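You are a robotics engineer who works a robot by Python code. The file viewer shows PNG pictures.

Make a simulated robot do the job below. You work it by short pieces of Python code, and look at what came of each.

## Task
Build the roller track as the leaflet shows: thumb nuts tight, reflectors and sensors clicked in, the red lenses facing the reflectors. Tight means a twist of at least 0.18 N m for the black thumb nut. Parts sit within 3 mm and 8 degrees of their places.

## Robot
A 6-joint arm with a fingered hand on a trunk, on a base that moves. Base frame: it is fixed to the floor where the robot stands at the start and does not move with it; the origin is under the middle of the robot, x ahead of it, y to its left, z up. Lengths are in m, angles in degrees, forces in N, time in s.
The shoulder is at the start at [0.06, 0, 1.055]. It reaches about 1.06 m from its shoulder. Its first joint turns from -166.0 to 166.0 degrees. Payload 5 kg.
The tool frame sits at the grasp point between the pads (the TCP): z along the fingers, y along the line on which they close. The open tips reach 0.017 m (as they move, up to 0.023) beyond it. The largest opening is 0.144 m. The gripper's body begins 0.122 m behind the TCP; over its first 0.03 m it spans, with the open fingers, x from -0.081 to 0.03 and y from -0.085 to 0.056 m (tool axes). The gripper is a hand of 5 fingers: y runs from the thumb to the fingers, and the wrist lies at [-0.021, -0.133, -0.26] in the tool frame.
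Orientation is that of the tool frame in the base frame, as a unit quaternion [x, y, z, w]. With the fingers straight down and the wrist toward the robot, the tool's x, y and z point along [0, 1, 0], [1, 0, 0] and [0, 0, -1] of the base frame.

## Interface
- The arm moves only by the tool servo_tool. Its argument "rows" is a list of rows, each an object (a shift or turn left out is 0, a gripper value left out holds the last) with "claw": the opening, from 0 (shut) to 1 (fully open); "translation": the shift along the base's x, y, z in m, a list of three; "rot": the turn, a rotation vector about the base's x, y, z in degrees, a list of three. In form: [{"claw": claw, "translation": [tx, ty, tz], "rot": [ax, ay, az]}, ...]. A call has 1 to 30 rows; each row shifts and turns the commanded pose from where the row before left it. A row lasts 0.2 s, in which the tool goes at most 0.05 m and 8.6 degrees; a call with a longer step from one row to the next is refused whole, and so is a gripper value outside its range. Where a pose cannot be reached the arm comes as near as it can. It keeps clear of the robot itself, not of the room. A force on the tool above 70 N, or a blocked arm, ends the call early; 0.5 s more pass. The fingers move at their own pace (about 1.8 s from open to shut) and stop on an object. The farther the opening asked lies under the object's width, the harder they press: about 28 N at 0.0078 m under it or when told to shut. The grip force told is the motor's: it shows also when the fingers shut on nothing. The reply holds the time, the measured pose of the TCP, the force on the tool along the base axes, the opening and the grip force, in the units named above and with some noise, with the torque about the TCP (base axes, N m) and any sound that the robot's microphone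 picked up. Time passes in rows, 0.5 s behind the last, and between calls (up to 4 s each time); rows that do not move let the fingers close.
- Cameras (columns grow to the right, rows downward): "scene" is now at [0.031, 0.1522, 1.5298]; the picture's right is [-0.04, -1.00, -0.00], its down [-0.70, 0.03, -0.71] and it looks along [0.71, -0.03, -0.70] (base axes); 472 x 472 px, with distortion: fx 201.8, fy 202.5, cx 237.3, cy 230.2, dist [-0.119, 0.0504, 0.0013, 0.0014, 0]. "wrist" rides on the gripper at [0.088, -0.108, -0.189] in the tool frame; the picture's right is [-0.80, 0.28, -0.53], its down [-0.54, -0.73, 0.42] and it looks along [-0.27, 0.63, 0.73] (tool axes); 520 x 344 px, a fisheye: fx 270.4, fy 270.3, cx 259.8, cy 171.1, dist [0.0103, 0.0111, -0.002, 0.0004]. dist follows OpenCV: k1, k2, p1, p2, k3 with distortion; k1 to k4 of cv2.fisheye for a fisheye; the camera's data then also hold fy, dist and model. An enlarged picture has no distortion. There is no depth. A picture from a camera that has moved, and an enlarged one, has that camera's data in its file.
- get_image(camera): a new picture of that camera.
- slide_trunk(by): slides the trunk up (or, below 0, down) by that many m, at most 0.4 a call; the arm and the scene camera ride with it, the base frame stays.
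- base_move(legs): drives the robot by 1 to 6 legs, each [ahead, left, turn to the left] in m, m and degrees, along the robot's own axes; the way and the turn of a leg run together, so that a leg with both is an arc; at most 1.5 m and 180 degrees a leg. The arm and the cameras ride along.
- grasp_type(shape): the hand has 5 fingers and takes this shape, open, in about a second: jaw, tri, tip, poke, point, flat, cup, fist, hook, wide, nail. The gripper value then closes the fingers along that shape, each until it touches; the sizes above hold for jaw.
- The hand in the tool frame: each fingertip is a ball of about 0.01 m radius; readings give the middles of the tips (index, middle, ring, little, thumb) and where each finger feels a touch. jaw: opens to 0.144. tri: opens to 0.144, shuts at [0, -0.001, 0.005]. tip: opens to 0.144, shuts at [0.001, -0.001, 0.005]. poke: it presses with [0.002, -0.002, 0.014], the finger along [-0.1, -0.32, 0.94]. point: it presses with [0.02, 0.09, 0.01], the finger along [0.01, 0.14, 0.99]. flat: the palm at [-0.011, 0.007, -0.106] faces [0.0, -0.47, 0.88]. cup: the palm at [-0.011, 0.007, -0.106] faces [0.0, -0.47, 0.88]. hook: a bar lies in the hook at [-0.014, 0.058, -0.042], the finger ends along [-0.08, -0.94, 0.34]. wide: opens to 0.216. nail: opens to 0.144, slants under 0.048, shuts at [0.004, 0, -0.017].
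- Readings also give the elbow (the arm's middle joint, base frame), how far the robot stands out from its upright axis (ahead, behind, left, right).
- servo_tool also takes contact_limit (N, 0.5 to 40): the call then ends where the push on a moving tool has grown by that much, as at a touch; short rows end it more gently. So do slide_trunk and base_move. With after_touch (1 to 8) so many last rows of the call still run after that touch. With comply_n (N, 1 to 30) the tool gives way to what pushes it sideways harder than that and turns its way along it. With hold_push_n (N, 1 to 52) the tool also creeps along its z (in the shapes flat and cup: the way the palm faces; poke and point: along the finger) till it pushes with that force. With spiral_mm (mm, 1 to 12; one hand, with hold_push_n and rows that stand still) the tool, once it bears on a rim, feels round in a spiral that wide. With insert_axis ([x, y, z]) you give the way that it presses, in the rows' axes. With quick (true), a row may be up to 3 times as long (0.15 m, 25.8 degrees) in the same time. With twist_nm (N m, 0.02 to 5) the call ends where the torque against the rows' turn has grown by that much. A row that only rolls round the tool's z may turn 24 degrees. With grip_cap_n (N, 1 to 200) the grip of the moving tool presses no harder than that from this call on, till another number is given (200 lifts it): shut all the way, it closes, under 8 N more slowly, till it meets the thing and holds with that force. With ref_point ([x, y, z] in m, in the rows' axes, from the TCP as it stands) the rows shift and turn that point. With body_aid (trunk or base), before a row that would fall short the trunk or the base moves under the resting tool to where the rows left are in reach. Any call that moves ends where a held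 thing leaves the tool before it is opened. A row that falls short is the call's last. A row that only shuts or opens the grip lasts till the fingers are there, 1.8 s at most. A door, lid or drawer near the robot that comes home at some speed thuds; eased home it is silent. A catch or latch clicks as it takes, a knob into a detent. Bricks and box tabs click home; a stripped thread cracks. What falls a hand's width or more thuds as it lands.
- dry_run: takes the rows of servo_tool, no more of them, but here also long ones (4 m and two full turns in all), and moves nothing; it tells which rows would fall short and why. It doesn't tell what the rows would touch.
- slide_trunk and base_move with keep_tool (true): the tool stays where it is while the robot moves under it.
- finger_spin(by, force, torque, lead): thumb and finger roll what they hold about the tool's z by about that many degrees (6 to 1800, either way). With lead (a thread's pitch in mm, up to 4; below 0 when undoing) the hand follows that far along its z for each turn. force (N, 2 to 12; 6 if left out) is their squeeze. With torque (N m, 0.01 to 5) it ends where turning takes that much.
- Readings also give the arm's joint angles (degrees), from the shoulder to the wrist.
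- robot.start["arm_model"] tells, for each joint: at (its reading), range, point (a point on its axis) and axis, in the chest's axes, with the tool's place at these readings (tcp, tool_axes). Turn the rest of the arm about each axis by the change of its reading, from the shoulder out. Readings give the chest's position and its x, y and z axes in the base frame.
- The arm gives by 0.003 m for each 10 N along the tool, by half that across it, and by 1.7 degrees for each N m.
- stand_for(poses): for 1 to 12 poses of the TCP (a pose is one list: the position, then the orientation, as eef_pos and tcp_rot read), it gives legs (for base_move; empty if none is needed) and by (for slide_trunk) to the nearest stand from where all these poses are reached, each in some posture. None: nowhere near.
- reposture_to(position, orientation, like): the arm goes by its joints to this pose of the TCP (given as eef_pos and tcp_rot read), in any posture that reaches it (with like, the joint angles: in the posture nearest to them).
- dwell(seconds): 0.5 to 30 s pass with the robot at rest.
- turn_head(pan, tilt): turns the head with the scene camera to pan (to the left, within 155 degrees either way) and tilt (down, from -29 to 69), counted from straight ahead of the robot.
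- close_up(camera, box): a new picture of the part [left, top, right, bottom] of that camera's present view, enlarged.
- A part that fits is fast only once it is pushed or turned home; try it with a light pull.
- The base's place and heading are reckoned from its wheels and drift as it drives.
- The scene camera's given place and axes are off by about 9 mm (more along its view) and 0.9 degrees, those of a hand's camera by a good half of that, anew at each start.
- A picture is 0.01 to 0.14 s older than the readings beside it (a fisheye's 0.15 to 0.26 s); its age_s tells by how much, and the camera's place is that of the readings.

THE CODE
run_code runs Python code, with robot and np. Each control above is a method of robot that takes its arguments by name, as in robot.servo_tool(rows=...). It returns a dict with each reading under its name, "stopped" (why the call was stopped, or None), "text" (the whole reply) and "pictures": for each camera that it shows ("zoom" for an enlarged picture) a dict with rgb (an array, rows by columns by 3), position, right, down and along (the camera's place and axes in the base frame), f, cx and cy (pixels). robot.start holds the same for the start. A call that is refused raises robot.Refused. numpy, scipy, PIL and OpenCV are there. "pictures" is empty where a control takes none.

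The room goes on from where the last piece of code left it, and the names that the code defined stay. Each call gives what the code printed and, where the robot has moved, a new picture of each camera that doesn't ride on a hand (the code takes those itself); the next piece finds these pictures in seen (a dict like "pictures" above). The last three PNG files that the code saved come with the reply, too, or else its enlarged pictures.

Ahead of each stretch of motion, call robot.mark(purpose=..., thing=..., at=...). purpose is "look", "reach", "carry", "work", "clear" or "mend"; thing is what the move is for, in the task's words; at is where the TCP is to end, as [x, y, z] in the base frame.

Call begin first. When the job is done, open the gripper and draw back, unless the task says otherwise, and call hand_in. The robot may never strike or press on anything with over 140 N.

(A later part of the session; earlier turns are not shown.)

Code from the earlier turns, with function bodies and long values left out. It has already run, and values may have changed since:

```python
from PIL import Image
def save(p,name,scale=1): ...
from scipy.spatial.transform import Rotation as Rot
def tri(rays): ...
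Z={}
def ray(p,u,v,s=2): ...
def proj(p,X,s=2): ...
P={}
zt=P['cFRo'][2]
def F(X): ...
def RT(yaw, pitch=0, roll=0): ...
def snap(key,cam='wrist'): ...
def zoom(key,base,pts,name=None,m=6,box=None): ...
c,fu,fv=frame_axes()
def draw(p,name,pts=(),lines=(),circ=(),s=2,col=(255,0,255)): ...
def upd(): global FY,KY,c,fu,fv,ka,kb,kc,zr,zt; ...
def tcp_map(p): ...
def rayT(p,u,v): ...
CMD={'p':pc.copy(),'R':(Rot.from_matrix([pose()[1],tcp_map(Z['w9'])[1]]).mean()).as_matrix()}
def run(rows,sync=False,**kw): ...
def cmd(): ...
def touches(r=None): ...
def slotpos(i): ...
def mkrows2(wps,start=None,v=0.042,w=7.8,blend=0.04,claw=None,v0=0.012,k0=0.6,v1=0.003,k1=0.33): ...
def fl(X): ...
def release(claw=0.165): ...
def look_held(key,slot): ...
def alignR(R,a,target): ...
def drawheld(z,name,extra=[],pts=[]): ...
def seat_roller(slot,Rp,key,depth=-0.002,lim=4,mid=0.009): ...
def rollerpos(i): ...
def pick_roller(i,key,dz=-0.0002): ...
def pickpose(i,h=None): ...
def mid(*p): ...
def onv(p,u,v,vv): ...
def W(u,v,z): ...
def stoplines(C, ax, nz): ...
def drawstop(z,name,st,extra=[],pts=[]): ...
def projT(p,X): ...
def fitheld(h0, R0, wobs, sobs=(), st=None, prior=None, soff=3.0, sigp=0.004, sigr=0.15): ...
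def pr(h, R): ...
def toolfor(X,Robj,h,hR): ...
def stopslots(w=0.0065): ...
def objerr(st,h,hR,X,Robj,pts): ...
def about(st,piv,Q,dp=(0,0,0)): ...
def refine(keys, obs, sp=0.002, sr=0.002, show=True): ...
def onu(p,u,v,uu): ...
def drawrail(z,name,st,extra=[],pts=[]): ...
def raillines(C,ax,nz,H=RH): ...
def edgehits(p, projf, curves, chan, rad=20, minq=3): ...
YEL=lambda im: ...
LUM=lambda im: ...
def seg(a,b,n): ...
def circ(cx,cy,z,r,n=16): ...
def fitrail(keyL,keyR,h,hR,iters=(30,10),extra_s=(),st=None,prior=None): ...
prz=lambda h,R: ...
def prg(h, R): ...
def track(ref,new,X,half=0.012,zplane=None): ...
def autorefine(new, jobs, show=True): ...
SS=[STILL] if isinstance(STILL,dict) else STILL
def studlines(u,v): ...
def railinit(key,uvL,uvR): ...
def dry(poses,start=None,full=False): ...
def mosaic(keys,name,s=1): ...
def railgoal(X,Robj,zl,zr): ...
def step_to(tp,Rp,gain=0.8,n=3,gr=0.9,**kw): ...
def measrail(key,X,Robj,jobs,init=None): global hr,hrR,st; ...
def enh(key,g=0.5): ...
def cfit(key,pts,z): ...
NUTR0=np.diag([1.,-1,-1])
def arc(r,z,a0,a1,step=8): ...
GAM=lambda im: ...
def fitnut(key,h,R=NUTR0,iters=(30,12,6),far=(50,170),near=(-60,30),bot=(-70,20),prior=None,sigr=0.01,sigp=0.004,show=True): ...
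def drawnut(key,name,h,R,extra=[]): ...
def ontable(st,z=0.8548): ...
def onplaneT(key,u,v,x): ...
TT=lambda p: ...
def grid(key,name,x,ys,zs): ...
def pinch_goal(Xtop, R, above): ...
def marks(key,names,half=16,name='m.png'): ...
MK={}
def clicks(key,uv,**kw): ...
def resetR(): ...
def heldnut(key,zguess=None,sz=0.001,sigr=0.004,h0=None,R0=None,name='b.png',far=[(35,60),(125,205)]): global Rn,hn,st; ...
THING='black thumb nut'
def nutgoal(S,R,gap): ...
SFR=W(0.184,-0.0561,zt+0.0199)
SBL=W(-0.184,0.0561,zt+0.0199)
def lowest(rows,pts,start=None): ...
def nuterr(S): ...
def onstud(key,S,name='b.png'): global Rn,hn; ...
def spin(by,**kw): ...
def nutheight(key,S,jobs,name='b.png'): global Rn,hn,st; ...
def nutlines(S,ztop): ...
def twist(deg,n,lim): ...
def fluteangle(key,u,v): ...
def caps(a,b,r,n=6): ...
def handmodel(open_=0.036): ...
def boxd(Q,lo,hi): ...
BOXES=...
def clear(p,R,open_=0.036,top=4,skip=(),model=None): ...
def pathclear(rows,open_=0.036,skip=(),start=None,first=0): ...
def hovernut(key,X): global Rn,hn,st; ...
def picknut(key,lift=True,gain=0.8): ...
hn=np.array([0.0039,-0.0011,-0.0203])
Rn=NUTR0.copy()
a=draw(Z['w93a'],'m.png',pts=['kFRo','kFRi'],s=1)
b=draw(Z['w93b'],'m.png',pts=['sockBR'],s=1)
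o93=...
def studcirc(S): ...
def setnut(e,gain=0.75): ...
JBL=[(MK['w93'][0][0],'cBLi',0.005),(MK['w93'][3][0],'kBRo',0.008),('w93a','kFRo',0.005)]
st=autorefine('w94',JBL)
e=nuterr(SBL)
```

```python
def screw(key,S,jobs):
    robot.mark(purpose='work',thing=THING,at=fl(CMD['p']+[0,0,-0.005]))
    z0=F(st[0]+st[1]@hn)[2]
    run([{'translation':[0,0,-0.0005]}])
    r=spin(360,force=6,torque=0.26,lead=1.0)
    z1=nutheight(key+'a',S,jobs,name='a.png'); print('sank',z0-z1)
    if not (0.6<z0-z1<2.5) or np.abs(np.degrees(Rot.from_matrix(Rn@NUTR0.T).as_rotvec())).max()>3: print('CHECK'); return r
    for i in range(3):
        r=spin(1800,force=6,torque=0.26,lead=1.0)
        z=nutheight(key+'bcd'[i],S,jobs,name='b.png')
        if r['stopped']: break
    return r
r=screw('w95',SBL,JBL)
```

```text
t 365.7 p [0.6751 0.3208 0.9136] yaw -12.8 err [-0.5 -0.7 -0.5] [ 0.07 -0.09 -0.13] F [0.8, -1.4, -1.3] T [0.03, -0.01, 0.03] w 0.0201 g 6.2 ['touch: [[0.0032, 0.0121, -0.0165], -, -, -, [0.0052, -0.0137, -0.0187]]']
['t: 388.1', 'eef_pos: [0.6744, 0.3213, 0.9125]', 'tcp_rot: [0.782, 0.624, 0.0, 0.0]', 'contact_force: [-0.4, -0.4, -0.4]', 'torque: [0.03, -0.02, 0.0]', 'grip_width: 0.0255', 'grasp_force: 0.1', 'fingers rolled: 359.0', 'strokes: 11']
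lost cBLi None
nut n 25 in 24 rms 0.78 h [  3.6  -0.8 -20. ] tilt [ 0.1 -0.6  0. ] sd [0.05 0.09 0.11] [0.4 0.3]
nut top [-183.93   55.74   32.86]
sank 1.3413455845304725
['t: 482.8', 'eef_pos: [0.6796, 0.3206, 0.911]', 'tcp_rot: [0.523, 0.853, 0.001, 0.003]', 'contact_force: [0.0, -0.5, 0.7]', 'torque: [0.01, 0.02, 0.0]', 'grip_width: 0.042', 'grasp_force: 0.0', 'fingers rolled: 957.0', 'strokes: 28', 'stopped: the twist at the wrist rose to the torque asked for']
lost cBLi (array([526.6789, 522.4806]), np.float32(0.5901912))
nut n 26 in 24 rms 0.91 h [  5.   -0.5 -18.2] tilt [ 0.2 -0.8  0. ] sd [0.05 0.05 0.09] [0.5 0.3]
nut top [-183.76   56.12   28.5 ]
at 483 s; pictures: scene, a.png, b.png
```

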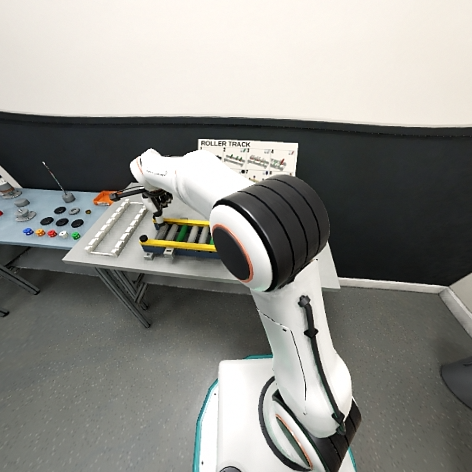

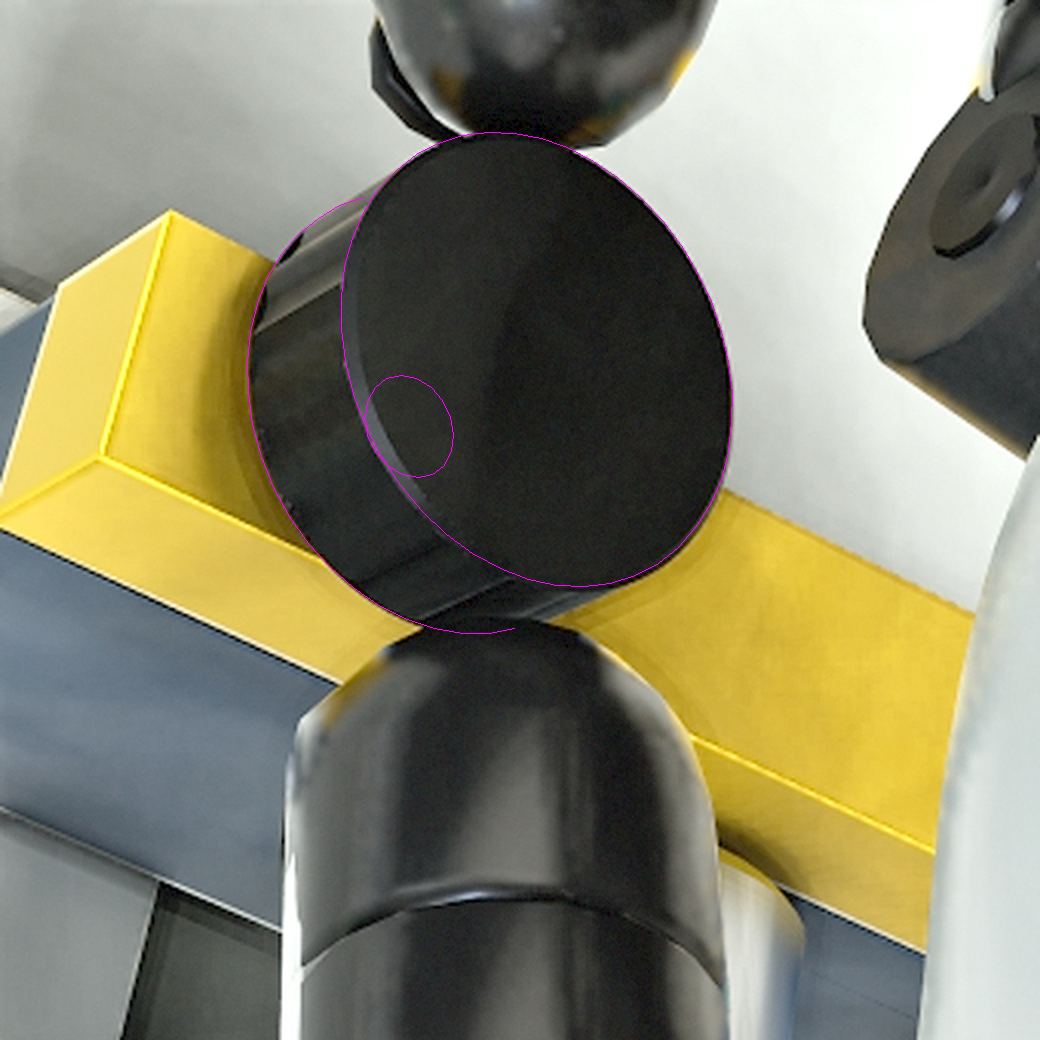

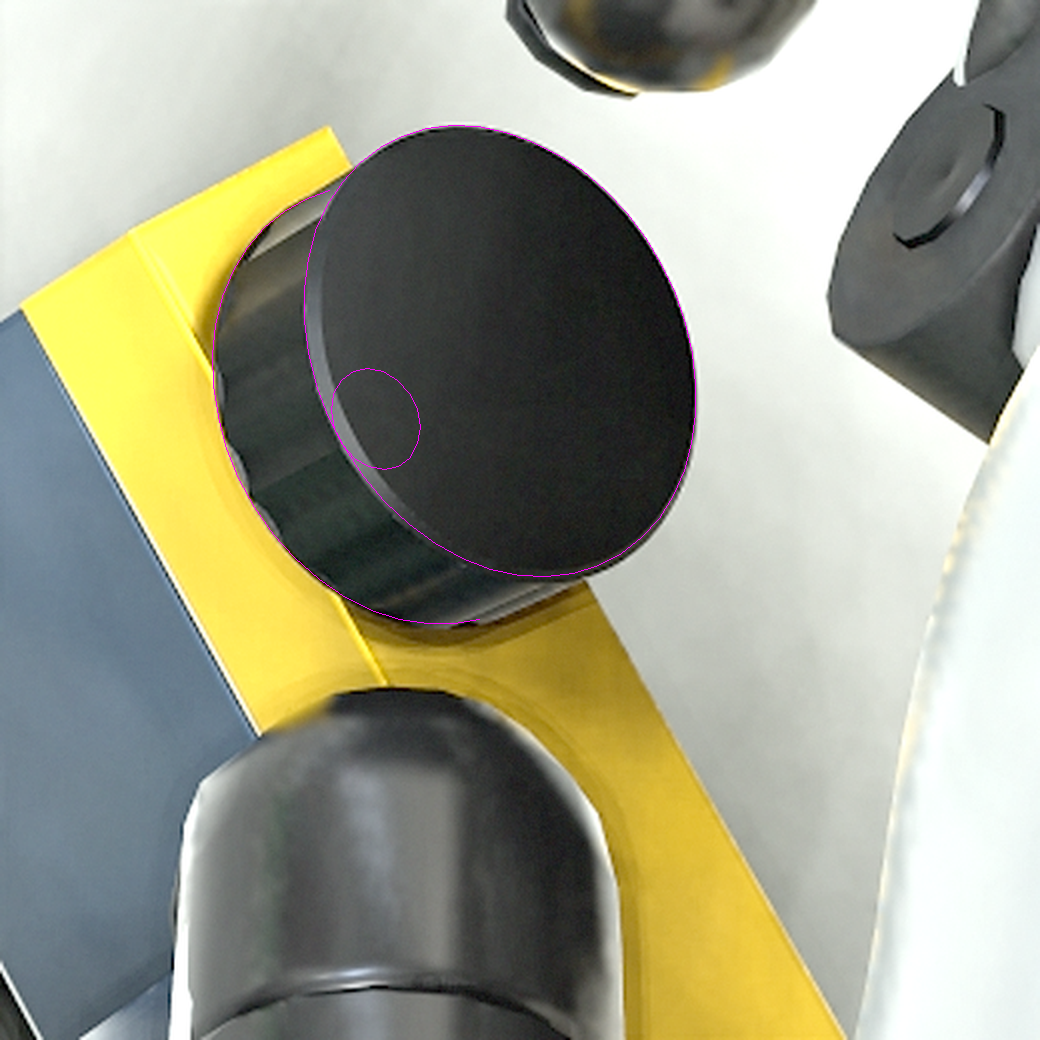

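```python
s78=tcp_map(Z['w78'])
off78=np.array([236,360])-proj(Z['s78z'],P['studBR']); print(off78)
def triT(wk,wuv,sk,suv,s_):
    o,d=ray(Z[sk],*(np.array(suv)-off78)); return tri([rayT(Z[wk],*wuv),(s_[1].T@(o-s_[0]),s_[1].T@d)])
for nm,w,s_ in (('PIP',(400,415),(281,163)),('DIP',(208,690),(324,292))):
    X,e=triT('w77I',w,'s78z',s_,s78); print(nm,np.round(X*1000,1),np.round(np.array(e)*1000,1))
X,e=triT('w77G',(840,305),'s78z',(497,316),s78); print('middle DIP',np.round(X*1000,1),np.round(np.array(e)*1000,1))
X,e=triT('w77T',(203,530),'s78z',(631,543),s78); print('thumb IP',np.round(X*1000,1),np.round(np.array(e)*1000,1))
C_,rad_=handmodel(0.038)
draw(Z['s78z'],'a.png',circ=[(s78[0]+s78[1]@q,r_) for q,r_ in list(zip(C_,rad_))[:36]])
for th in range(0,91,10):
    R=RT(FY+th); print('D',th,clear(pinch_goal(P['nutD'],R,0),R,0.031,top=2), dry([(cmd()[0]+[0,0,0.06],cmd()[1]),(W(0.4,0.15,0.98),R),(pinch_goal(P['nutD'],R,0),R)])[:90])
```

```text
[-0.8587  4.1949]
PIP [ 14.4  70.7 -55.3] [0.2 0.2]
DIP [ 10.   54.  -21.6] [0.2 0.2]
middle DIP [ -5.6   7.6 -40.9] [0.3 0.3]
thumb IP [  9.4 -61.2 -27.6] [0. 0.]
D 0 [('wall', -4.5), ('leaflet', 26.4)] every row is in reach
D 10 [('wall', -3.3), ('leaflet', 35.1)] would fall short: row 3 (row 3: the arm is stretched; short by 0.025 m and 0.0 degrees; no
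D 20 [('wall', -3.4), ('leaflet', 38.3)] would fall short: row 3 (row 3: the arm is stretched; short by 0.059 m and 0.0 degrees; no
D 30 [('wall', -11.3), ('leaflet', 41.9)] would fall short: row 3 (row 3: the arm is stretched; short by 0.095 m and 0.0 degrees; no
D 40 [('wall', -17.1), ('leaflet', 45.0)] would fall short: row 3 (row 3: the arm is stretched; short by 0.131 m and 0.0 degrees; no
D 50 [('wall', -20.5), ('leaflet', 46.8)] would fall short: row 3 (row 3: the arm is stretched; short by 0.166 m and 0.0 degrees; no
D 60 [('wall', -21.5), ('leaflet', 47.3)] would fall short: row 3 (row 3: joint 6 at its end (1 is at the shoulder); short by 0.201 
D 70 [('wall', -20.2), ('leaflet', 47.1)] would fall short: row 2, 3 (row 2: joint 6 at its end (1 is at the shoulder); short by 0.0
D 80 [('wall', -16.4), ('leaflet', 45.4)] would fall short: row 2, 3 (row 2: joint 6 at its end (1 is at the shoulder); short by 0.0
D 90 [('wall', -10.3), ('leaflet', 42.6)] would fall short: row 2, 3 (row 2: joint 6 at its end (1 is at the shoulder); short by 0.0
at 483 s; pictures: scene, a.png
```

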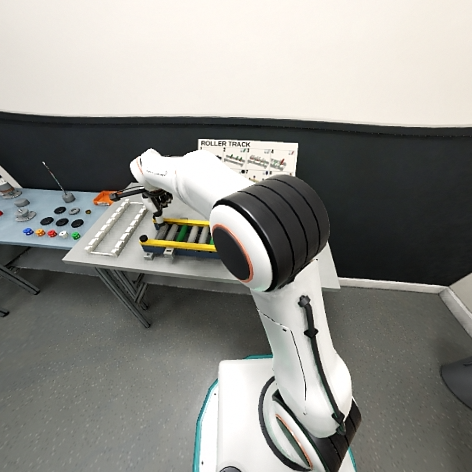

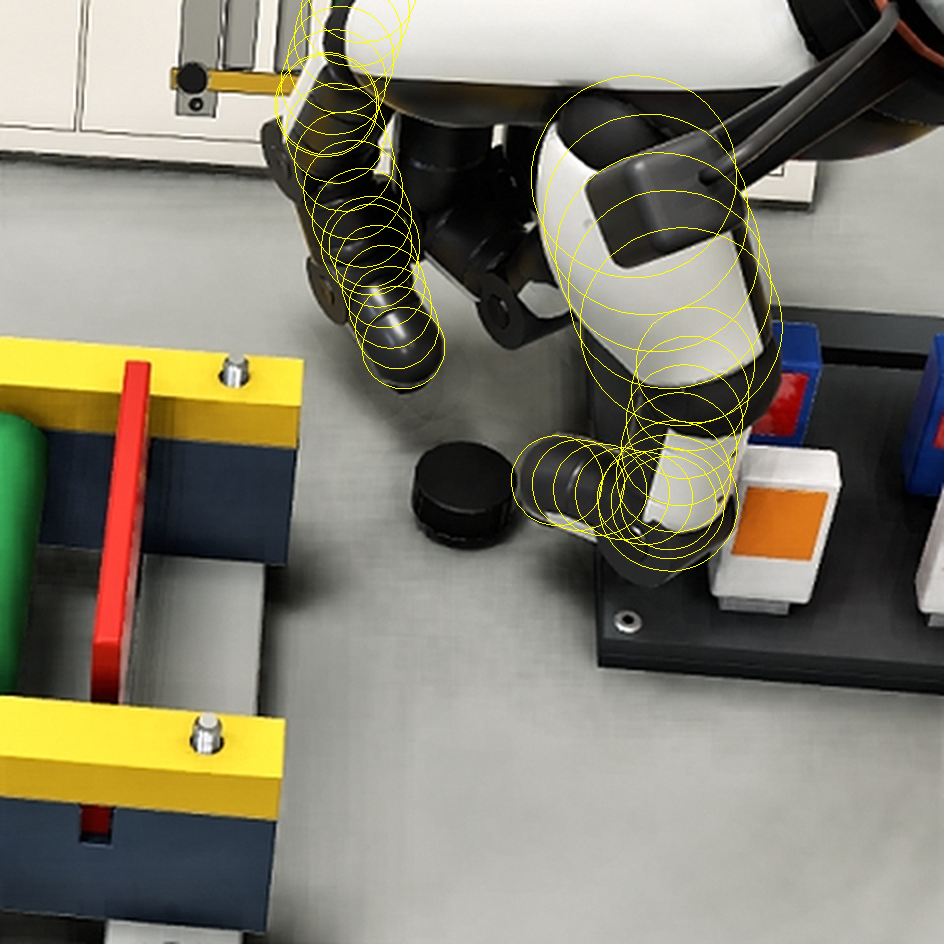

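```python
def handmodel(open_=0.036):
    e=(open_-0.039)/2*1000
    M=[]
    M+=caps((3,30+e,-16),(0,54+e,-22),11)+caps((0,54+e,-22),(4,71+e*.6,-55),14)+caps((4,71+e*.6,-55),(8,55,-115),14)
    M+=caps((3,-30-e,-17),(-1,-61-e,-28),11.5)+caps((-1,-61-e,-28),(-1,-61-e,-28),16,1)+caps((-1,-61-e,-28),(2,-62,-80),14)+caps((5,-58,-90),(10,-35,-130),22)
    for x,y,z in ((-14,0,0),(-36,-4,-9),(-56,-6,-18)):
        M+=caps((x,-5+y,-67+z),(x,7+y,-42+z),12)+caps((x,7+y,-42+z),(x-6*(x<-40)-2,36+y,-56+z),12)+caps((x-6*(x<-40)-2,36+y,-56+z),(x-8*(x<-40),42+y,-105+z*.3),12)
    for x in (15,-10,-40,-66):
        M+=caps((x,41,-122),(x,-20,-175),15)+caps((x,-70,-135),(x,-70,-184),15,3)
    M+=caps((88,-108,-195),(88,-108,-195),24,1)+caps((88,-108,-200),(20,-120,-230),12)
    M+=caps((-21,-60,-190),(-21,-133,-260),52)
    return np.array([m[0] for m in M])/1000,np.array([m[1] for m in M])/1000
WALLV=446; BOXES['nutBL']=((-197,43,14),(-171,69,30))
resetR(); XC=P['nutC']; RC=RT(FY+5); g=pinch_goal(XC,RC,0.024); p0,R0=cmd()
print(clear(pinch_goal(XC,RC,0),RC))
wps=[(p0+[0,0,0.05],R0),(W(0.20,0.09,0.965),RT(FY+12)),(W(0.40,0.17,0.955),RC),(g+0.008*fu+[0,0,0.045],RC),(g,RC)]
rows=mkrows2(wps,blend=[0.03,0.1,0.06,0.03],v=0.045,v0=0.012,v1=0.004,k1=0.4); rows[1]['claw']=0.25; print(len(rows),pathclear(rows,first=2))
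t=robot.dry_run(rows=rows[:30])['text']; print(t)
for th in (-70,-50,-30,-10,10):
    R=RT(FY+th); print('FR',th,clear(SFR-R@np.array([0.0035,0,0])+[0,0,-0.0095],R,0.04,top=2),dry([(W(0.2,0.05,0.97),R),(SFR-R@np.array([0.0035,0,0])+[0,0,0.04],R),(SFR-R@np.array([0.0035,0,0])+[0,0,-0.0095],R)])[:100])
```

```text
[('leaflet', 13.8), ('wall', 47.6), ('tray', 70.3), ('senR', 129.1)]
23 (13.2, 'leaflet', 22)
every row is in reach
fingertips at the last pose, as now bent (base frame): [[0.888, -0.275, 0.873], [0.851, -0.287, 0.924], [0.845, -0.31, 0.935], [0.842, -0.326, 0.945], [0.823, -0.272, 0.875]]
FR -70 [('railF', 2.2), ('stop', 11.8)] every row is in reach
FR -50 [('railF', 6.5), ('stop', 20.6)] every row is in reach
FR -30 [('railF', 10.9), ('stop', 23.7)] every row is in reach
FR -10 [('stop', 13.8), ('railF', 14.1)] every row is in reach
FR 10 [('stop', -0.3), ('railF', 14.3)] every row is in reach
at 483 s; pictures: scene
```

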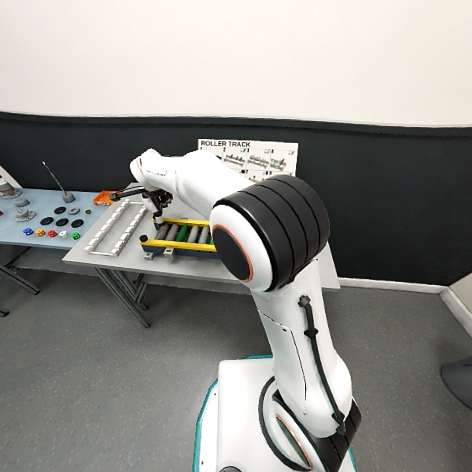

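```python
robot.mark(purpose='clear',thing=THING,at=fl(p0+[0,0,0.045]))
rows[1].pop('claw'); rows[3]['claw']=0.25
robot.mark(purpose='reach',thing=THING,at=fl(pinch_goal(XC,RC,0)))
r=run(rows+SS); hovernut('w96',XC)
snap('s96','scene'); zoom('s96z','s96',None,box=[130,200,270,280],name='c.png');
```

```text
t 488.2 p [ 0.8556 -0.2742  0.8583] yaw -2.6 err [-0.8  0.9  0.7] [ 0.16 -0.    0.1 ] F [0.0, 0.3, -0.3] T [-0.02, 0.0, -0.02] w 0.0352 g 0.1 []
nut n 28 in 28 rms 0.62 h [3.6 0.4 1.9] tilt [-0.  -0.5  0. ] sd [0.2  0.33 0.53] [0.2 0.3]
nut at [381.1178 313.7057 -43.6033]
at 488 s; pictures: scene, b.png, a.png, c.png
```

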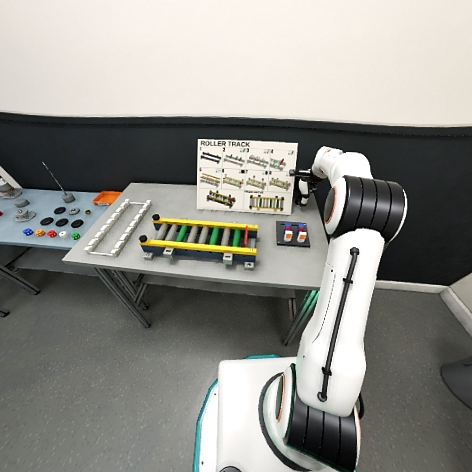

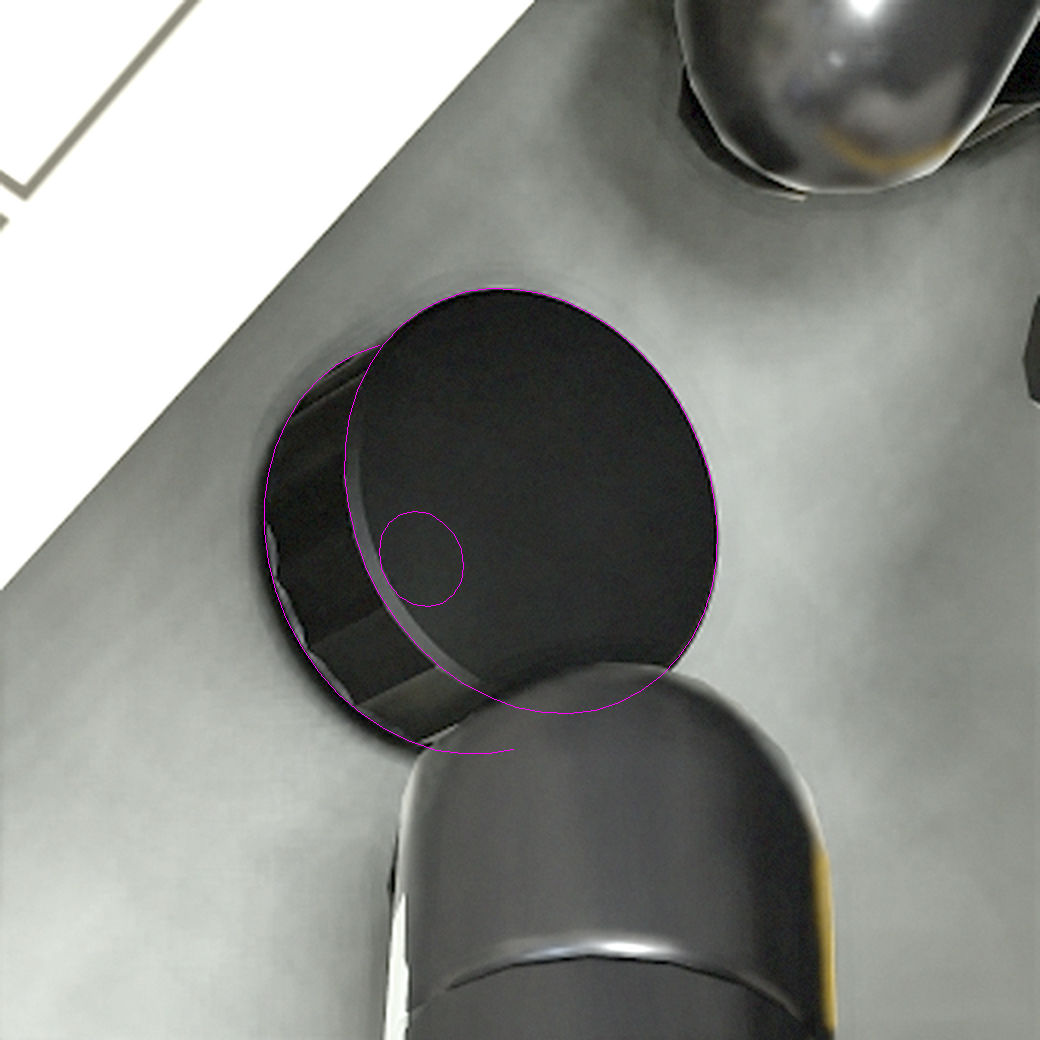

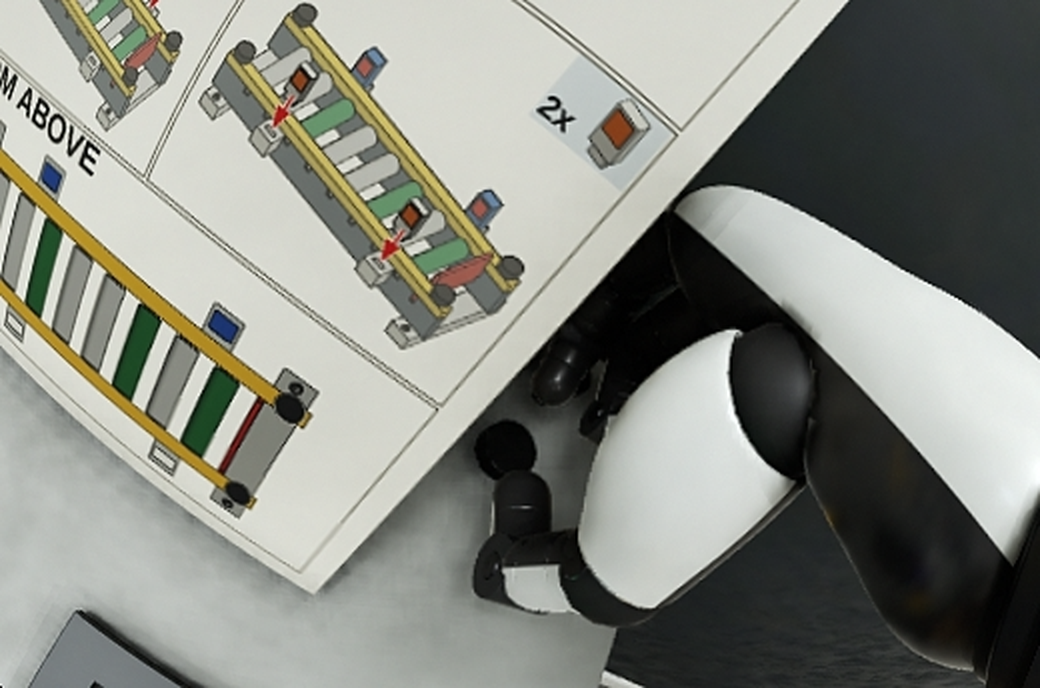

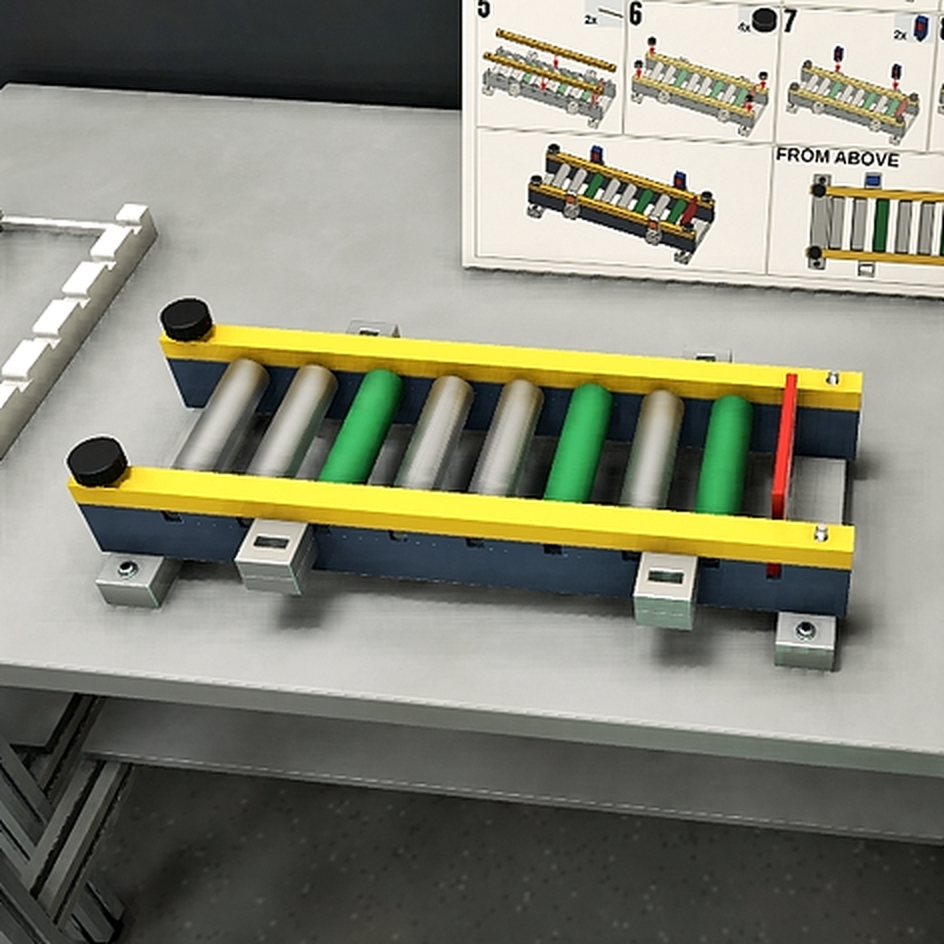

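```python
def cyl(Q,cx,cy,r,z0,z1):
    dr=np.maximum(np.hypot(Q[:,0]-cx,Q[:,1]-cy)-r,0); dz=np.maximum(np.maximum(z0-Q[:,2],Q[:,2]-z1),0); return np.hypot(dr,dz)
C_,rad_=handmodel(0.035)
for th in (5,15,18,20,22,25,30):
    R=RT(FY+th); g=pinch_goal(XC,R,0); Q=np.array([F(g+R@q) for q in C_])
    print(th,round((cyl(Q,396.4,371.3,13,-60,-45.8)-rad_*1000).min(),1),clear(g,R,0.035,top=2),dry([(g+[0,0,0.015],R),(g,R)])[:200])
```

```text
5 -11.7 [('leaflet', 13.8), ('wall', 47.9)] every row is in reach
15 -2.8 [('leaflet', 13.1), ('wall', 50.2)] every row is in reach
18 -0.1 [('leaflet', 12.9), ('wall', 51.3)] every row is in reach
20 1.7 [('leaflet', 12.9), ('wall', 52.1)] every row is in reach
22 3.5 [('leaflet', 12.9), ('wall', 52.5)] every row is in reach
25 6.2 [('leaflet', 12.8), ('wall', 50.0)] every row is in reach
30 10.7 [('leaflet', 11.8), ('wall', 46.3)] every row is in reach
at 488 s; pictures: scene
```

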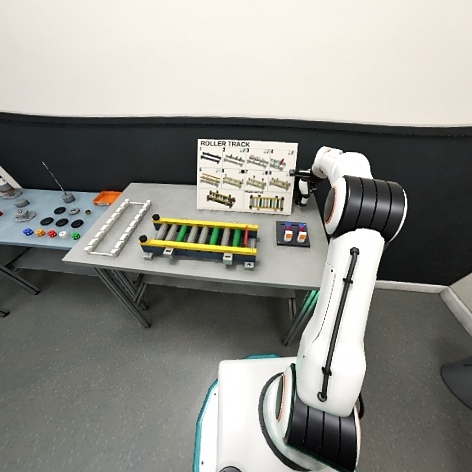

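```python
hn=np.array([0.0031,0.001,0.003]); XCm=st[0]+st[1]@hn; bias=st[0]-cmd()[0]
RC=RT(FY+27); g=XCm-RC@np.array([0.0036,-0.0006,-0.0198])-bias
rows=mkrows2([(g+[0,0,0.013],RC)],w=6.5,v1=0.012,k1=0.8); print(len(rows))
r=run(rows)
r=run([{'translation':[0,0,-0.005]}]*2+[{'translation':[0,0,-0.0012]}]*5,contact_limit=2)
heldnut('w97'); save(Z['w97'],'a.png',2)
```

```text
5
t 489.7 p [ 0.8593 -0.2752  0.8471] yaw 19.2 err [-0.   0.1 -0.7] [ 0.13  0.19 -0.09] F [0.1, 0.3, 0.1] T [0.01, 0.02, 0.02] w 0.0352 g 0.1 []
t 491.5 p [ 0.8583 -0.2751  0.8345] yaw 19.2 err [-1.  -0.  -0.7] [ 0.2   0.28 -0.09] F [0.6, 0.4, -0.4] T [0.02, 0.01, 0.02] w 0.036 g 0.0 ['touch: [[0.0075, 0.0238, -0.0052], -, -, -, -]', "stopped in row 7: the force on the tool changed by as much as was asked; the commanded pose now lies on the row's line, as far along as the tool got"]
nut n 20 in 20 rms 1.24 h [  3.7  -2.1 -20.6] tilt [ 0.  -0.3  0. ] sd [0.19 0.32 0.47] [0.2 0.6]
at 491 s; pictures: scene, b.png, a.png
```

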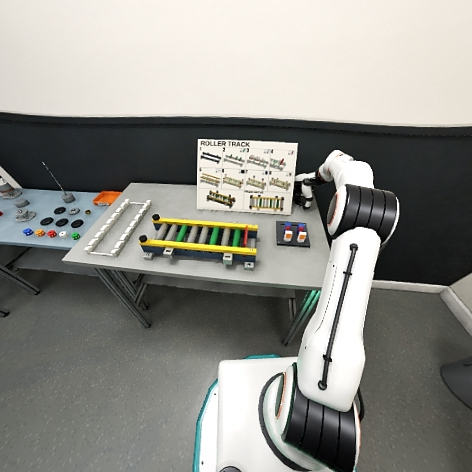

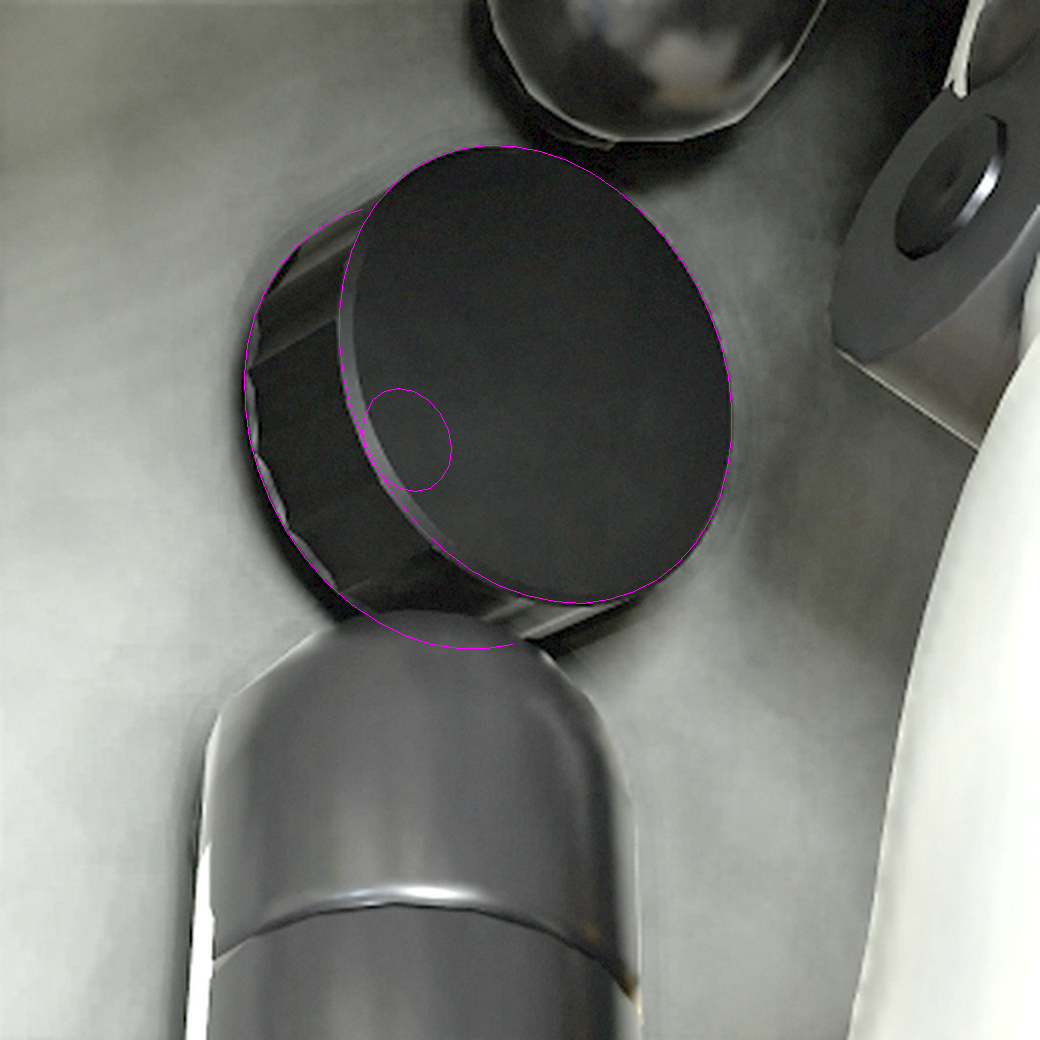

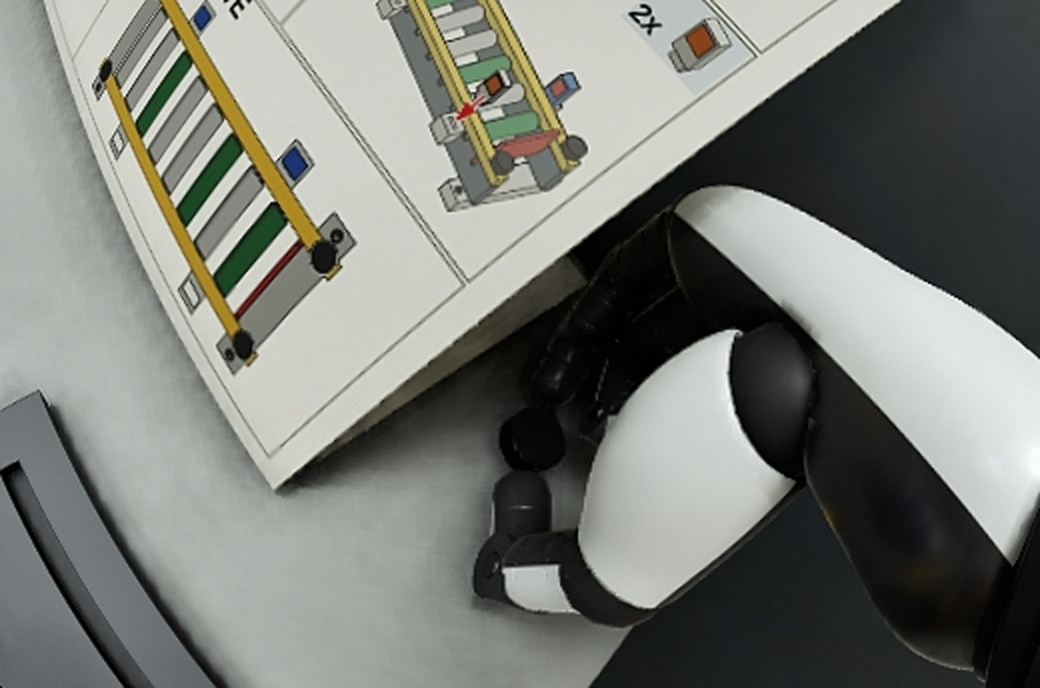

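```python
r=run([{'claw':0.0},{'claw':0.0}],grip_cap_n=5.5); print(r['fingertips']); tc=touches()
ok=tc[0] is not None and tc[4] is not None and 0.017<r['grip_width']<0.025 and -0.0195<tc[4][2] and tc[0][2]<-0.012
print(ok)
hn=np.array([0.0040,-0.0012,-0.0204]); Rn=NUTR0.copy()
R1=RT(FY-35); g=nutgoal(SFR,R1,0.004); p0,R0=cmd()
wps=[(p0+[0,0,0.04],R0),(W(0.402,0.29,0.92),RT(FY+8)),(W(0.395,0.15,0.955),RT(FY-5)),(np.r_[g[:2],0.96],R1),(g,R1)]
rows=mkrows2(wps,blend=[0.02,0.03,0.06,0.035],v=0.04,v0=0.007,k0=0.4,v1=0.003,k1=0.35); print(len(rows),pathclear(rows,0.022))
print(np.round(lowest(rows,[[0.004,0,-0.0055]])[:,0]).tolist())
t=robot.dry_run(rows=rows)['text']; print(t)
if ok and 'every row is in reach' in t and pathclear(rows,0.022)[0]>8:
    robot.mark(purpose='carry',thing=THING,at=fl(g))
    r=run(rows+SS); print(r['fingertips'])
    heldnut('w98',zguess=-0.0204,sz=0.0002,sigr=0.02,h0=hn,R0=Rn,far=[(35,55),(140,205)]); save(Z['w98'],'a.png',2)
    marks('w98',['sockFR','studBR','sockBR','cFRo'])
```

```text
t 493.2 p [ 0.8591 -0.2773  0.8353] yaw 19.2 err [-0.2 -2.2  0.1] [ 0.2   0.28 -0.09] F [0.3, -0.2, -0.1] T [0.0, -0.01, 0.02] w 0.0205 g 5.3 ['mean force: [-0.19, 0.13, 0.33]', 'touch: [[0.0032, 0.0126, -0.016], -, -, -, [0.0044, -0.0146, -0.0184]]']
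[[0.0032, 0.0191, -0.016], [-0.012, -0.0065, -0.0785], [-0.0351, -0.0086, -0.0879], [-0.0511, -0.0092, -0.0956], [0.0032, -0.0232, -0.0185]]
True
22 (6.3, 'leaflet', 2)
[[382.0, 316.0, -51.0], [382.0, 316.0, -39.0], [384.0, 313.0, -20.0], [388.0, 306.0, -3.0], [394.0, 293.0, 15.0], [397.0, 264.0, 31.0], [395.0, 226.0, 41.0], [392.0, 188.0, 50.0], [380.0, 151.0, 57.0], [359.0, 119.0, 61.0], [331.0, 91.0, 61.0], [304.0, 64.0, 62.0], [276.0, 36.0, 63.0], [248.0, 8.0, 63.0], [222.0, -18.0, 64.0], [203.0, -37.0, 64.0], [190.0, -50.0, 59.0], [185.0, -55.0, 48.0], [185.0, -55.0, 39.0], [185.0, -55.0, 32.0], [185.0, -55.0, 27.0], [185.0, -55.0, 23.0]]
every row is in reach
fingertips at the last pose, as now bent (base frame): [[0.531, -0.039, 0.934], [0.501, -0.034, 0.996], [0.483, -0.049, 1.006], [0.473, -0.06, 1.014], [0.499, -0.011, 0.936]]
at 493 s; pictures: scene
```

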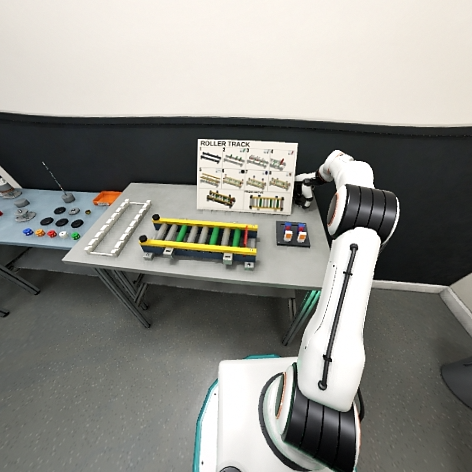

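```python
wps=[(p0+[0,0,0.012],R0),(p0+[0,0,0.04]+0.012*fu-0.004*fv,RT(FY+21)),(W(0.408,0.28,0.92),RT(FY+6)),(W(0.395,0.15,0.955),RT(FY-5)),(np.r_[g[:2],0.96],R1),(g,R1)]
rows=mkrows2(wps,blend=[0.006,0.02,0.03,0.06,0.035],v=0.04,v0=0.007,k0=0.4,v1=0.003,k1=0.35); print(len(rows),pathclear(rows,0.022))
t=robot.dry_run(rows=rows)['text']; print(t)
if ok and 'every row is in reach' in t and pathclear(rows,0.022)[0]>8:
    robot.mark(purpose='carry',thing=THING,at=fl(g))
    r=run(rows+SS); print(r['fingertips'])
    heldnut('w98',zguess=-0.0204,sz=0.0002,sigr=0.02,h0=hn,R0=Rn,far=[(35,55),(140,205)]); save(Z['w98'],'a.png',2)
    marks('w98',['sockFR','studBR','sockBR','cFRo'])
```

```text
22 (10.7, 'leaflet', 0)
every row is in reach
fingertips at the last pose, as now bent (base frame): [[0.531, -0.039, 0.934], [0.501, -0.034, 0.996], [0.484, -0.049, 1.006], [0.473, -0.061, 1.014], [0.499, -0.011, 0.936]]
t 498.6 p [ 0.513  -0.0295  0.9191] yaw -42.5 err [-1.  -1.   0.7] [ 0.05 -0.1   0.24] F [-0.5, -0.3, -1.1] T [0.0, 0.0, -0.04] w 0.0194 g 5.2 ['touch: [[0.0039, 0.0116, -0.0159], -, -, -, [0.0049, -0.0155, -0.0161]]']
[[0.0032, 0.0191, -0.016], [-0.0122, -0.0042, -0.0822], [-0.0349, -0.0068, -0.0917], [-0.052, -0.0076, -0.0992], [0.0034, -0.0239, -0.0173]]
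nut n 15 in 15 rms 0.83 h [  5.1  -2.  -20.4] tilt [ 0.6 -0.3  0. ] sd [0.11 0.17 0.19] [0.9 0.7]
0 sockFR [266.8 260.1]
1 studBR [265.6 264. ]
2 sockBR [267.5 266.5]
3 cFRo [263.9 262. ]
at 499 s; pictures: scene, b.png, a.png, m.png
```

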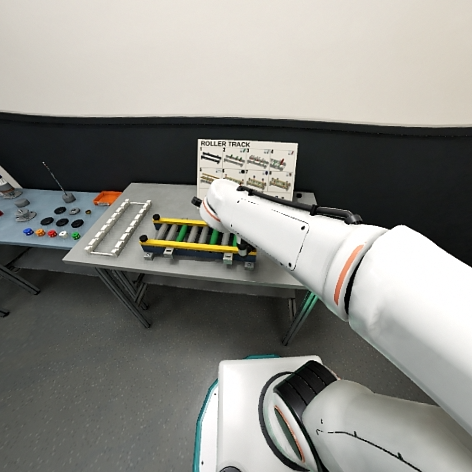

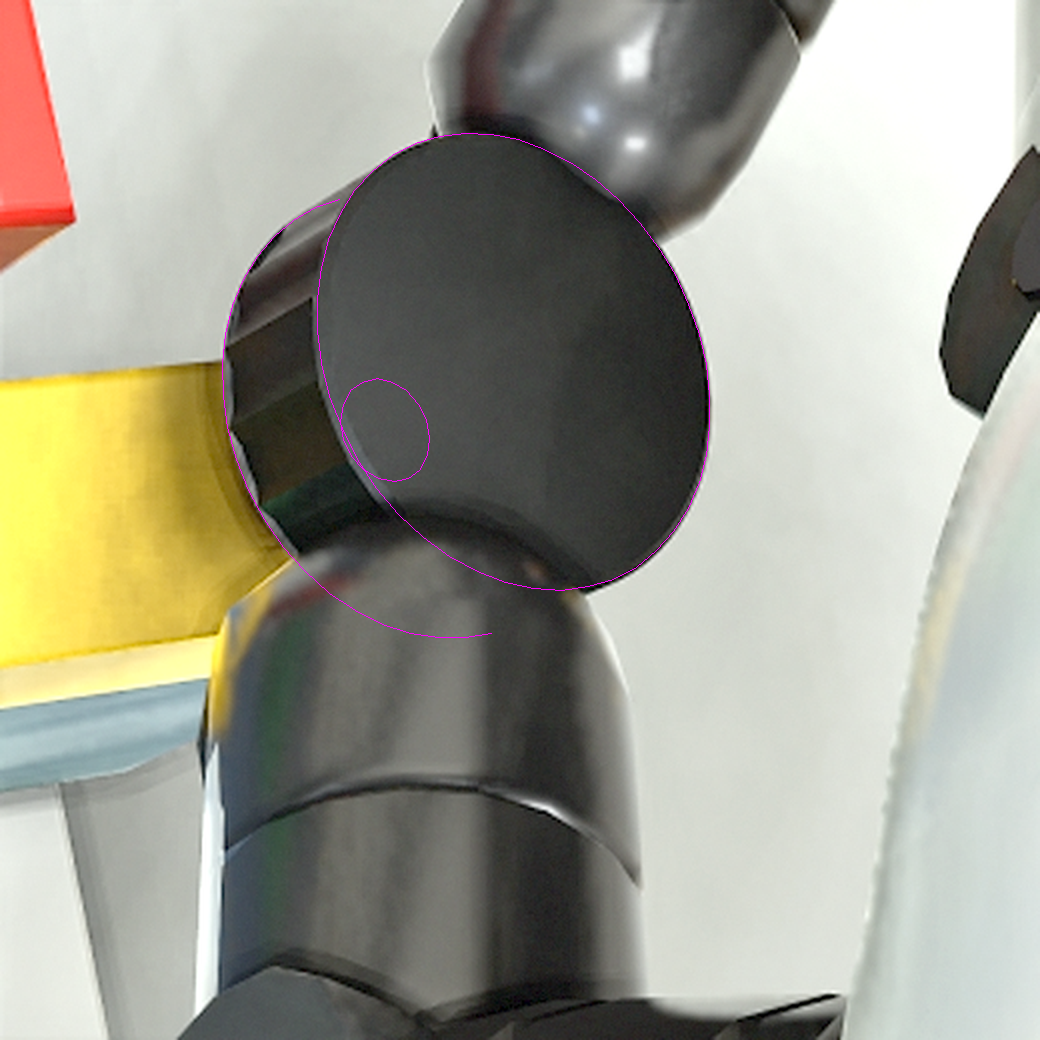

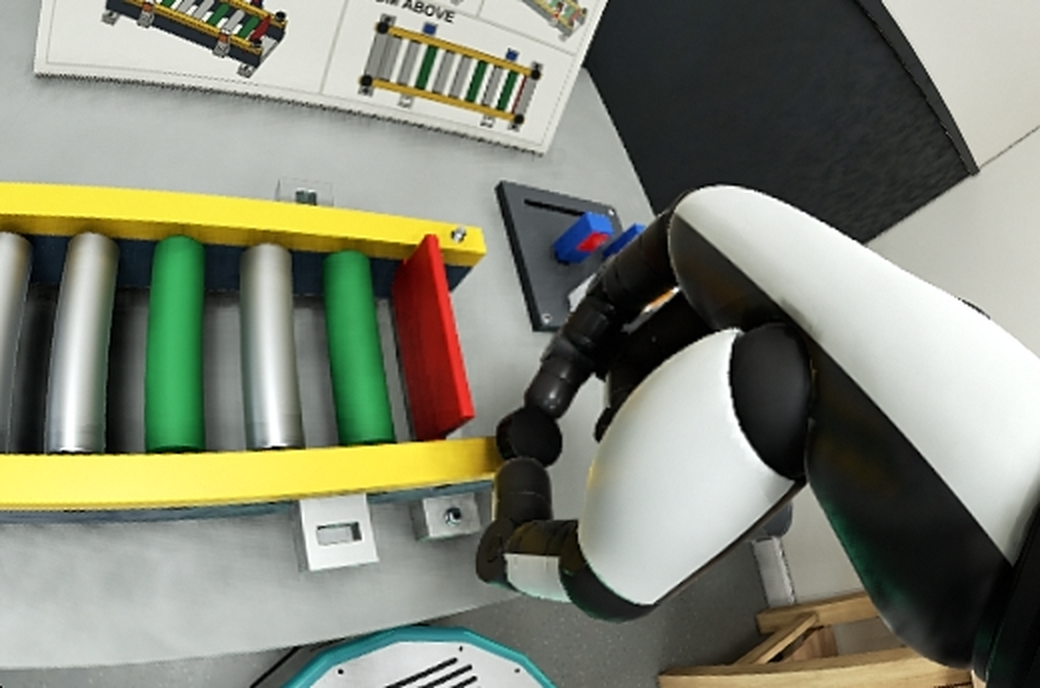

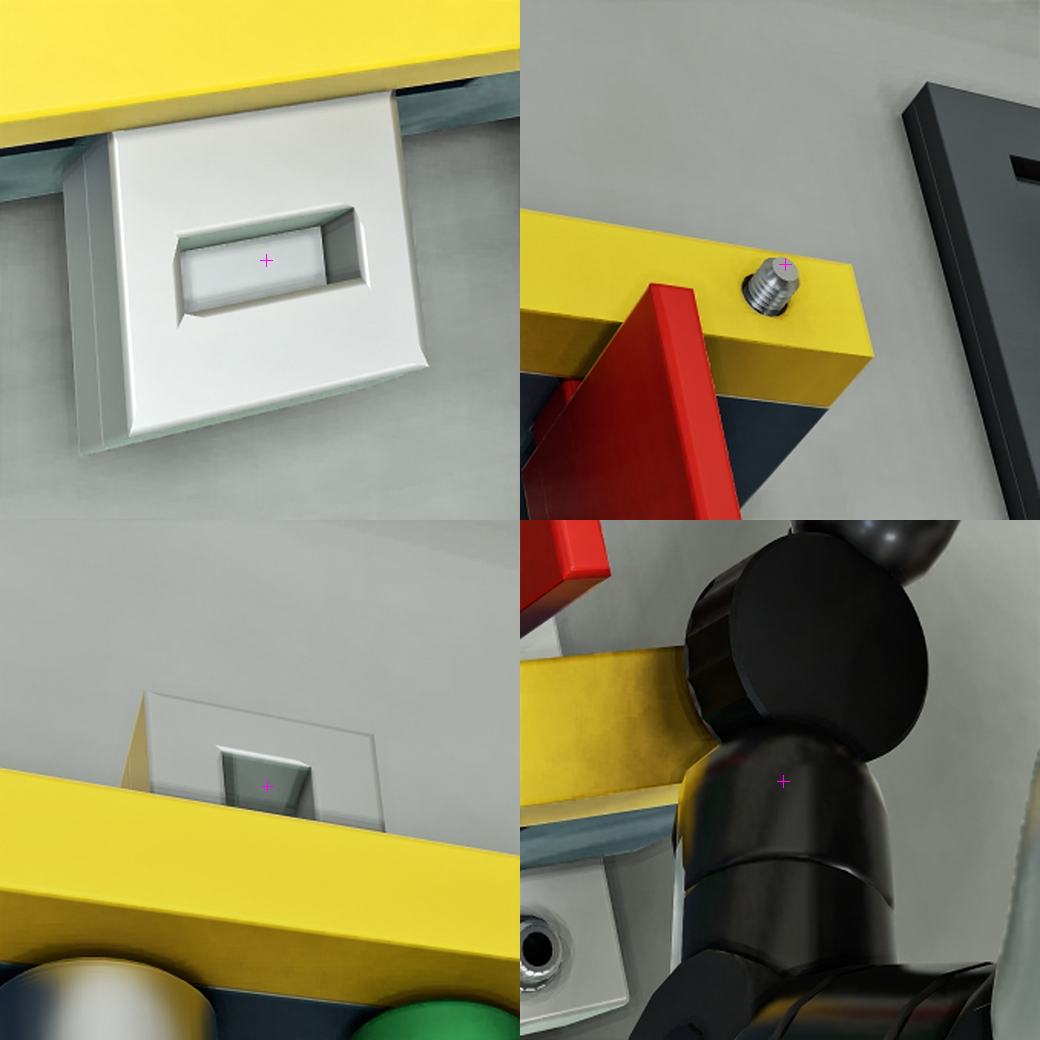

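```python
K=[k for k,_ in MK['w98']]
refine('w98',[(K[0],'sockFR',2*270+.5,2*262+.5),(K[1],'studBR',2*(785-520)+.5,2*269+.5),(K[1],'cBRi',2*(828-520)+.5,2*409+.5),(K[3],'screwFR',2*(538-520)+.5,2*(949-520)+.5)]); st=tcp_map(Z['w98'])
hn,Rn=fitnut('w98N',hn,NUTR0,prior=lambda h,R:[(h[2]+0.020)/0.0001],sigr=0.01,far=[(35,55),(140,205)],near=(-40,30),bot=(-35,20),iters=(14,6))
e=nuterr(SFR)
zoom('w98s','w98',None,box=[205,238,245,278])
JFR=[(K[0],'sockFR',0.010),(K[1],'studBR',0.004),('w98s','screwFR',0.007)]
if np.hypot(*e[:2])<3:
    r=setnut(e)
    heldnut('w99',zguess=-0.020,sz=0.0002,sigr=0.02,h0=hn,R0=Rn,far=[(35,55),(140,205)],name=None)
    st=autorefine('w99',JFR); e=nuterr(SFR); drawnut('w99N','b.png',hn,Rn,extra=studcirc(SFR))
```

```text
adj [ 0.12 -0.06 -0.09] [0.1 0.3 1.4] res [ 1.4 -0.9 -1.2  0.8  1.7 -2.3 -2.3  2.4]
nut n 19 in 18 rms 1.01 h [  4.9  -1.8 -20. ] tilt [ 0.2 -0.9  0. ] sd [0.05 0.1  0.1 ] [0.5 0.3]
hub bottom - stud tip [-0.46 -0.18  4.64] axis tilt u,v [-0.4  0.4]
t 499.9 p [ 0.5132 -0.03    0.9164] yaw -42.5 err [-0.9 -0.8  1.3] [-0.1  -0.05  0.24] F [-2.1, 1.5, -0.4] T [-0.06, 0.0, -0.01] w 0.0187 g 5.5 ['touch: [[0.005, 0.0099, -0.0157], -, -, -, [0.0054, -0.0154, -0.0164]]', "stopped in row 4: the force on the tool changed by as much as was asked; the commanded pose now lies on the row's line, as far along as the tool got"]
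nut n 17 in 17 rms 1.35 h [  5.4  -2.5 -20. ] tilt [ 1.   3.3 -0. ] sd [0.1  0.19 0.19] [1.  0.4]
adj [ 0.04 -0.09 -0.11] [ 1.1 -0.2  0.7] res [ 0.1 -0.1  0.8 -0.1 -0.9  0.2]
hub bottom - stud tip [-0.96  0.35  0.67] axis tilt u,v [ 3.3 -1.4]
at 500 s; pictures: scene, b.png
```

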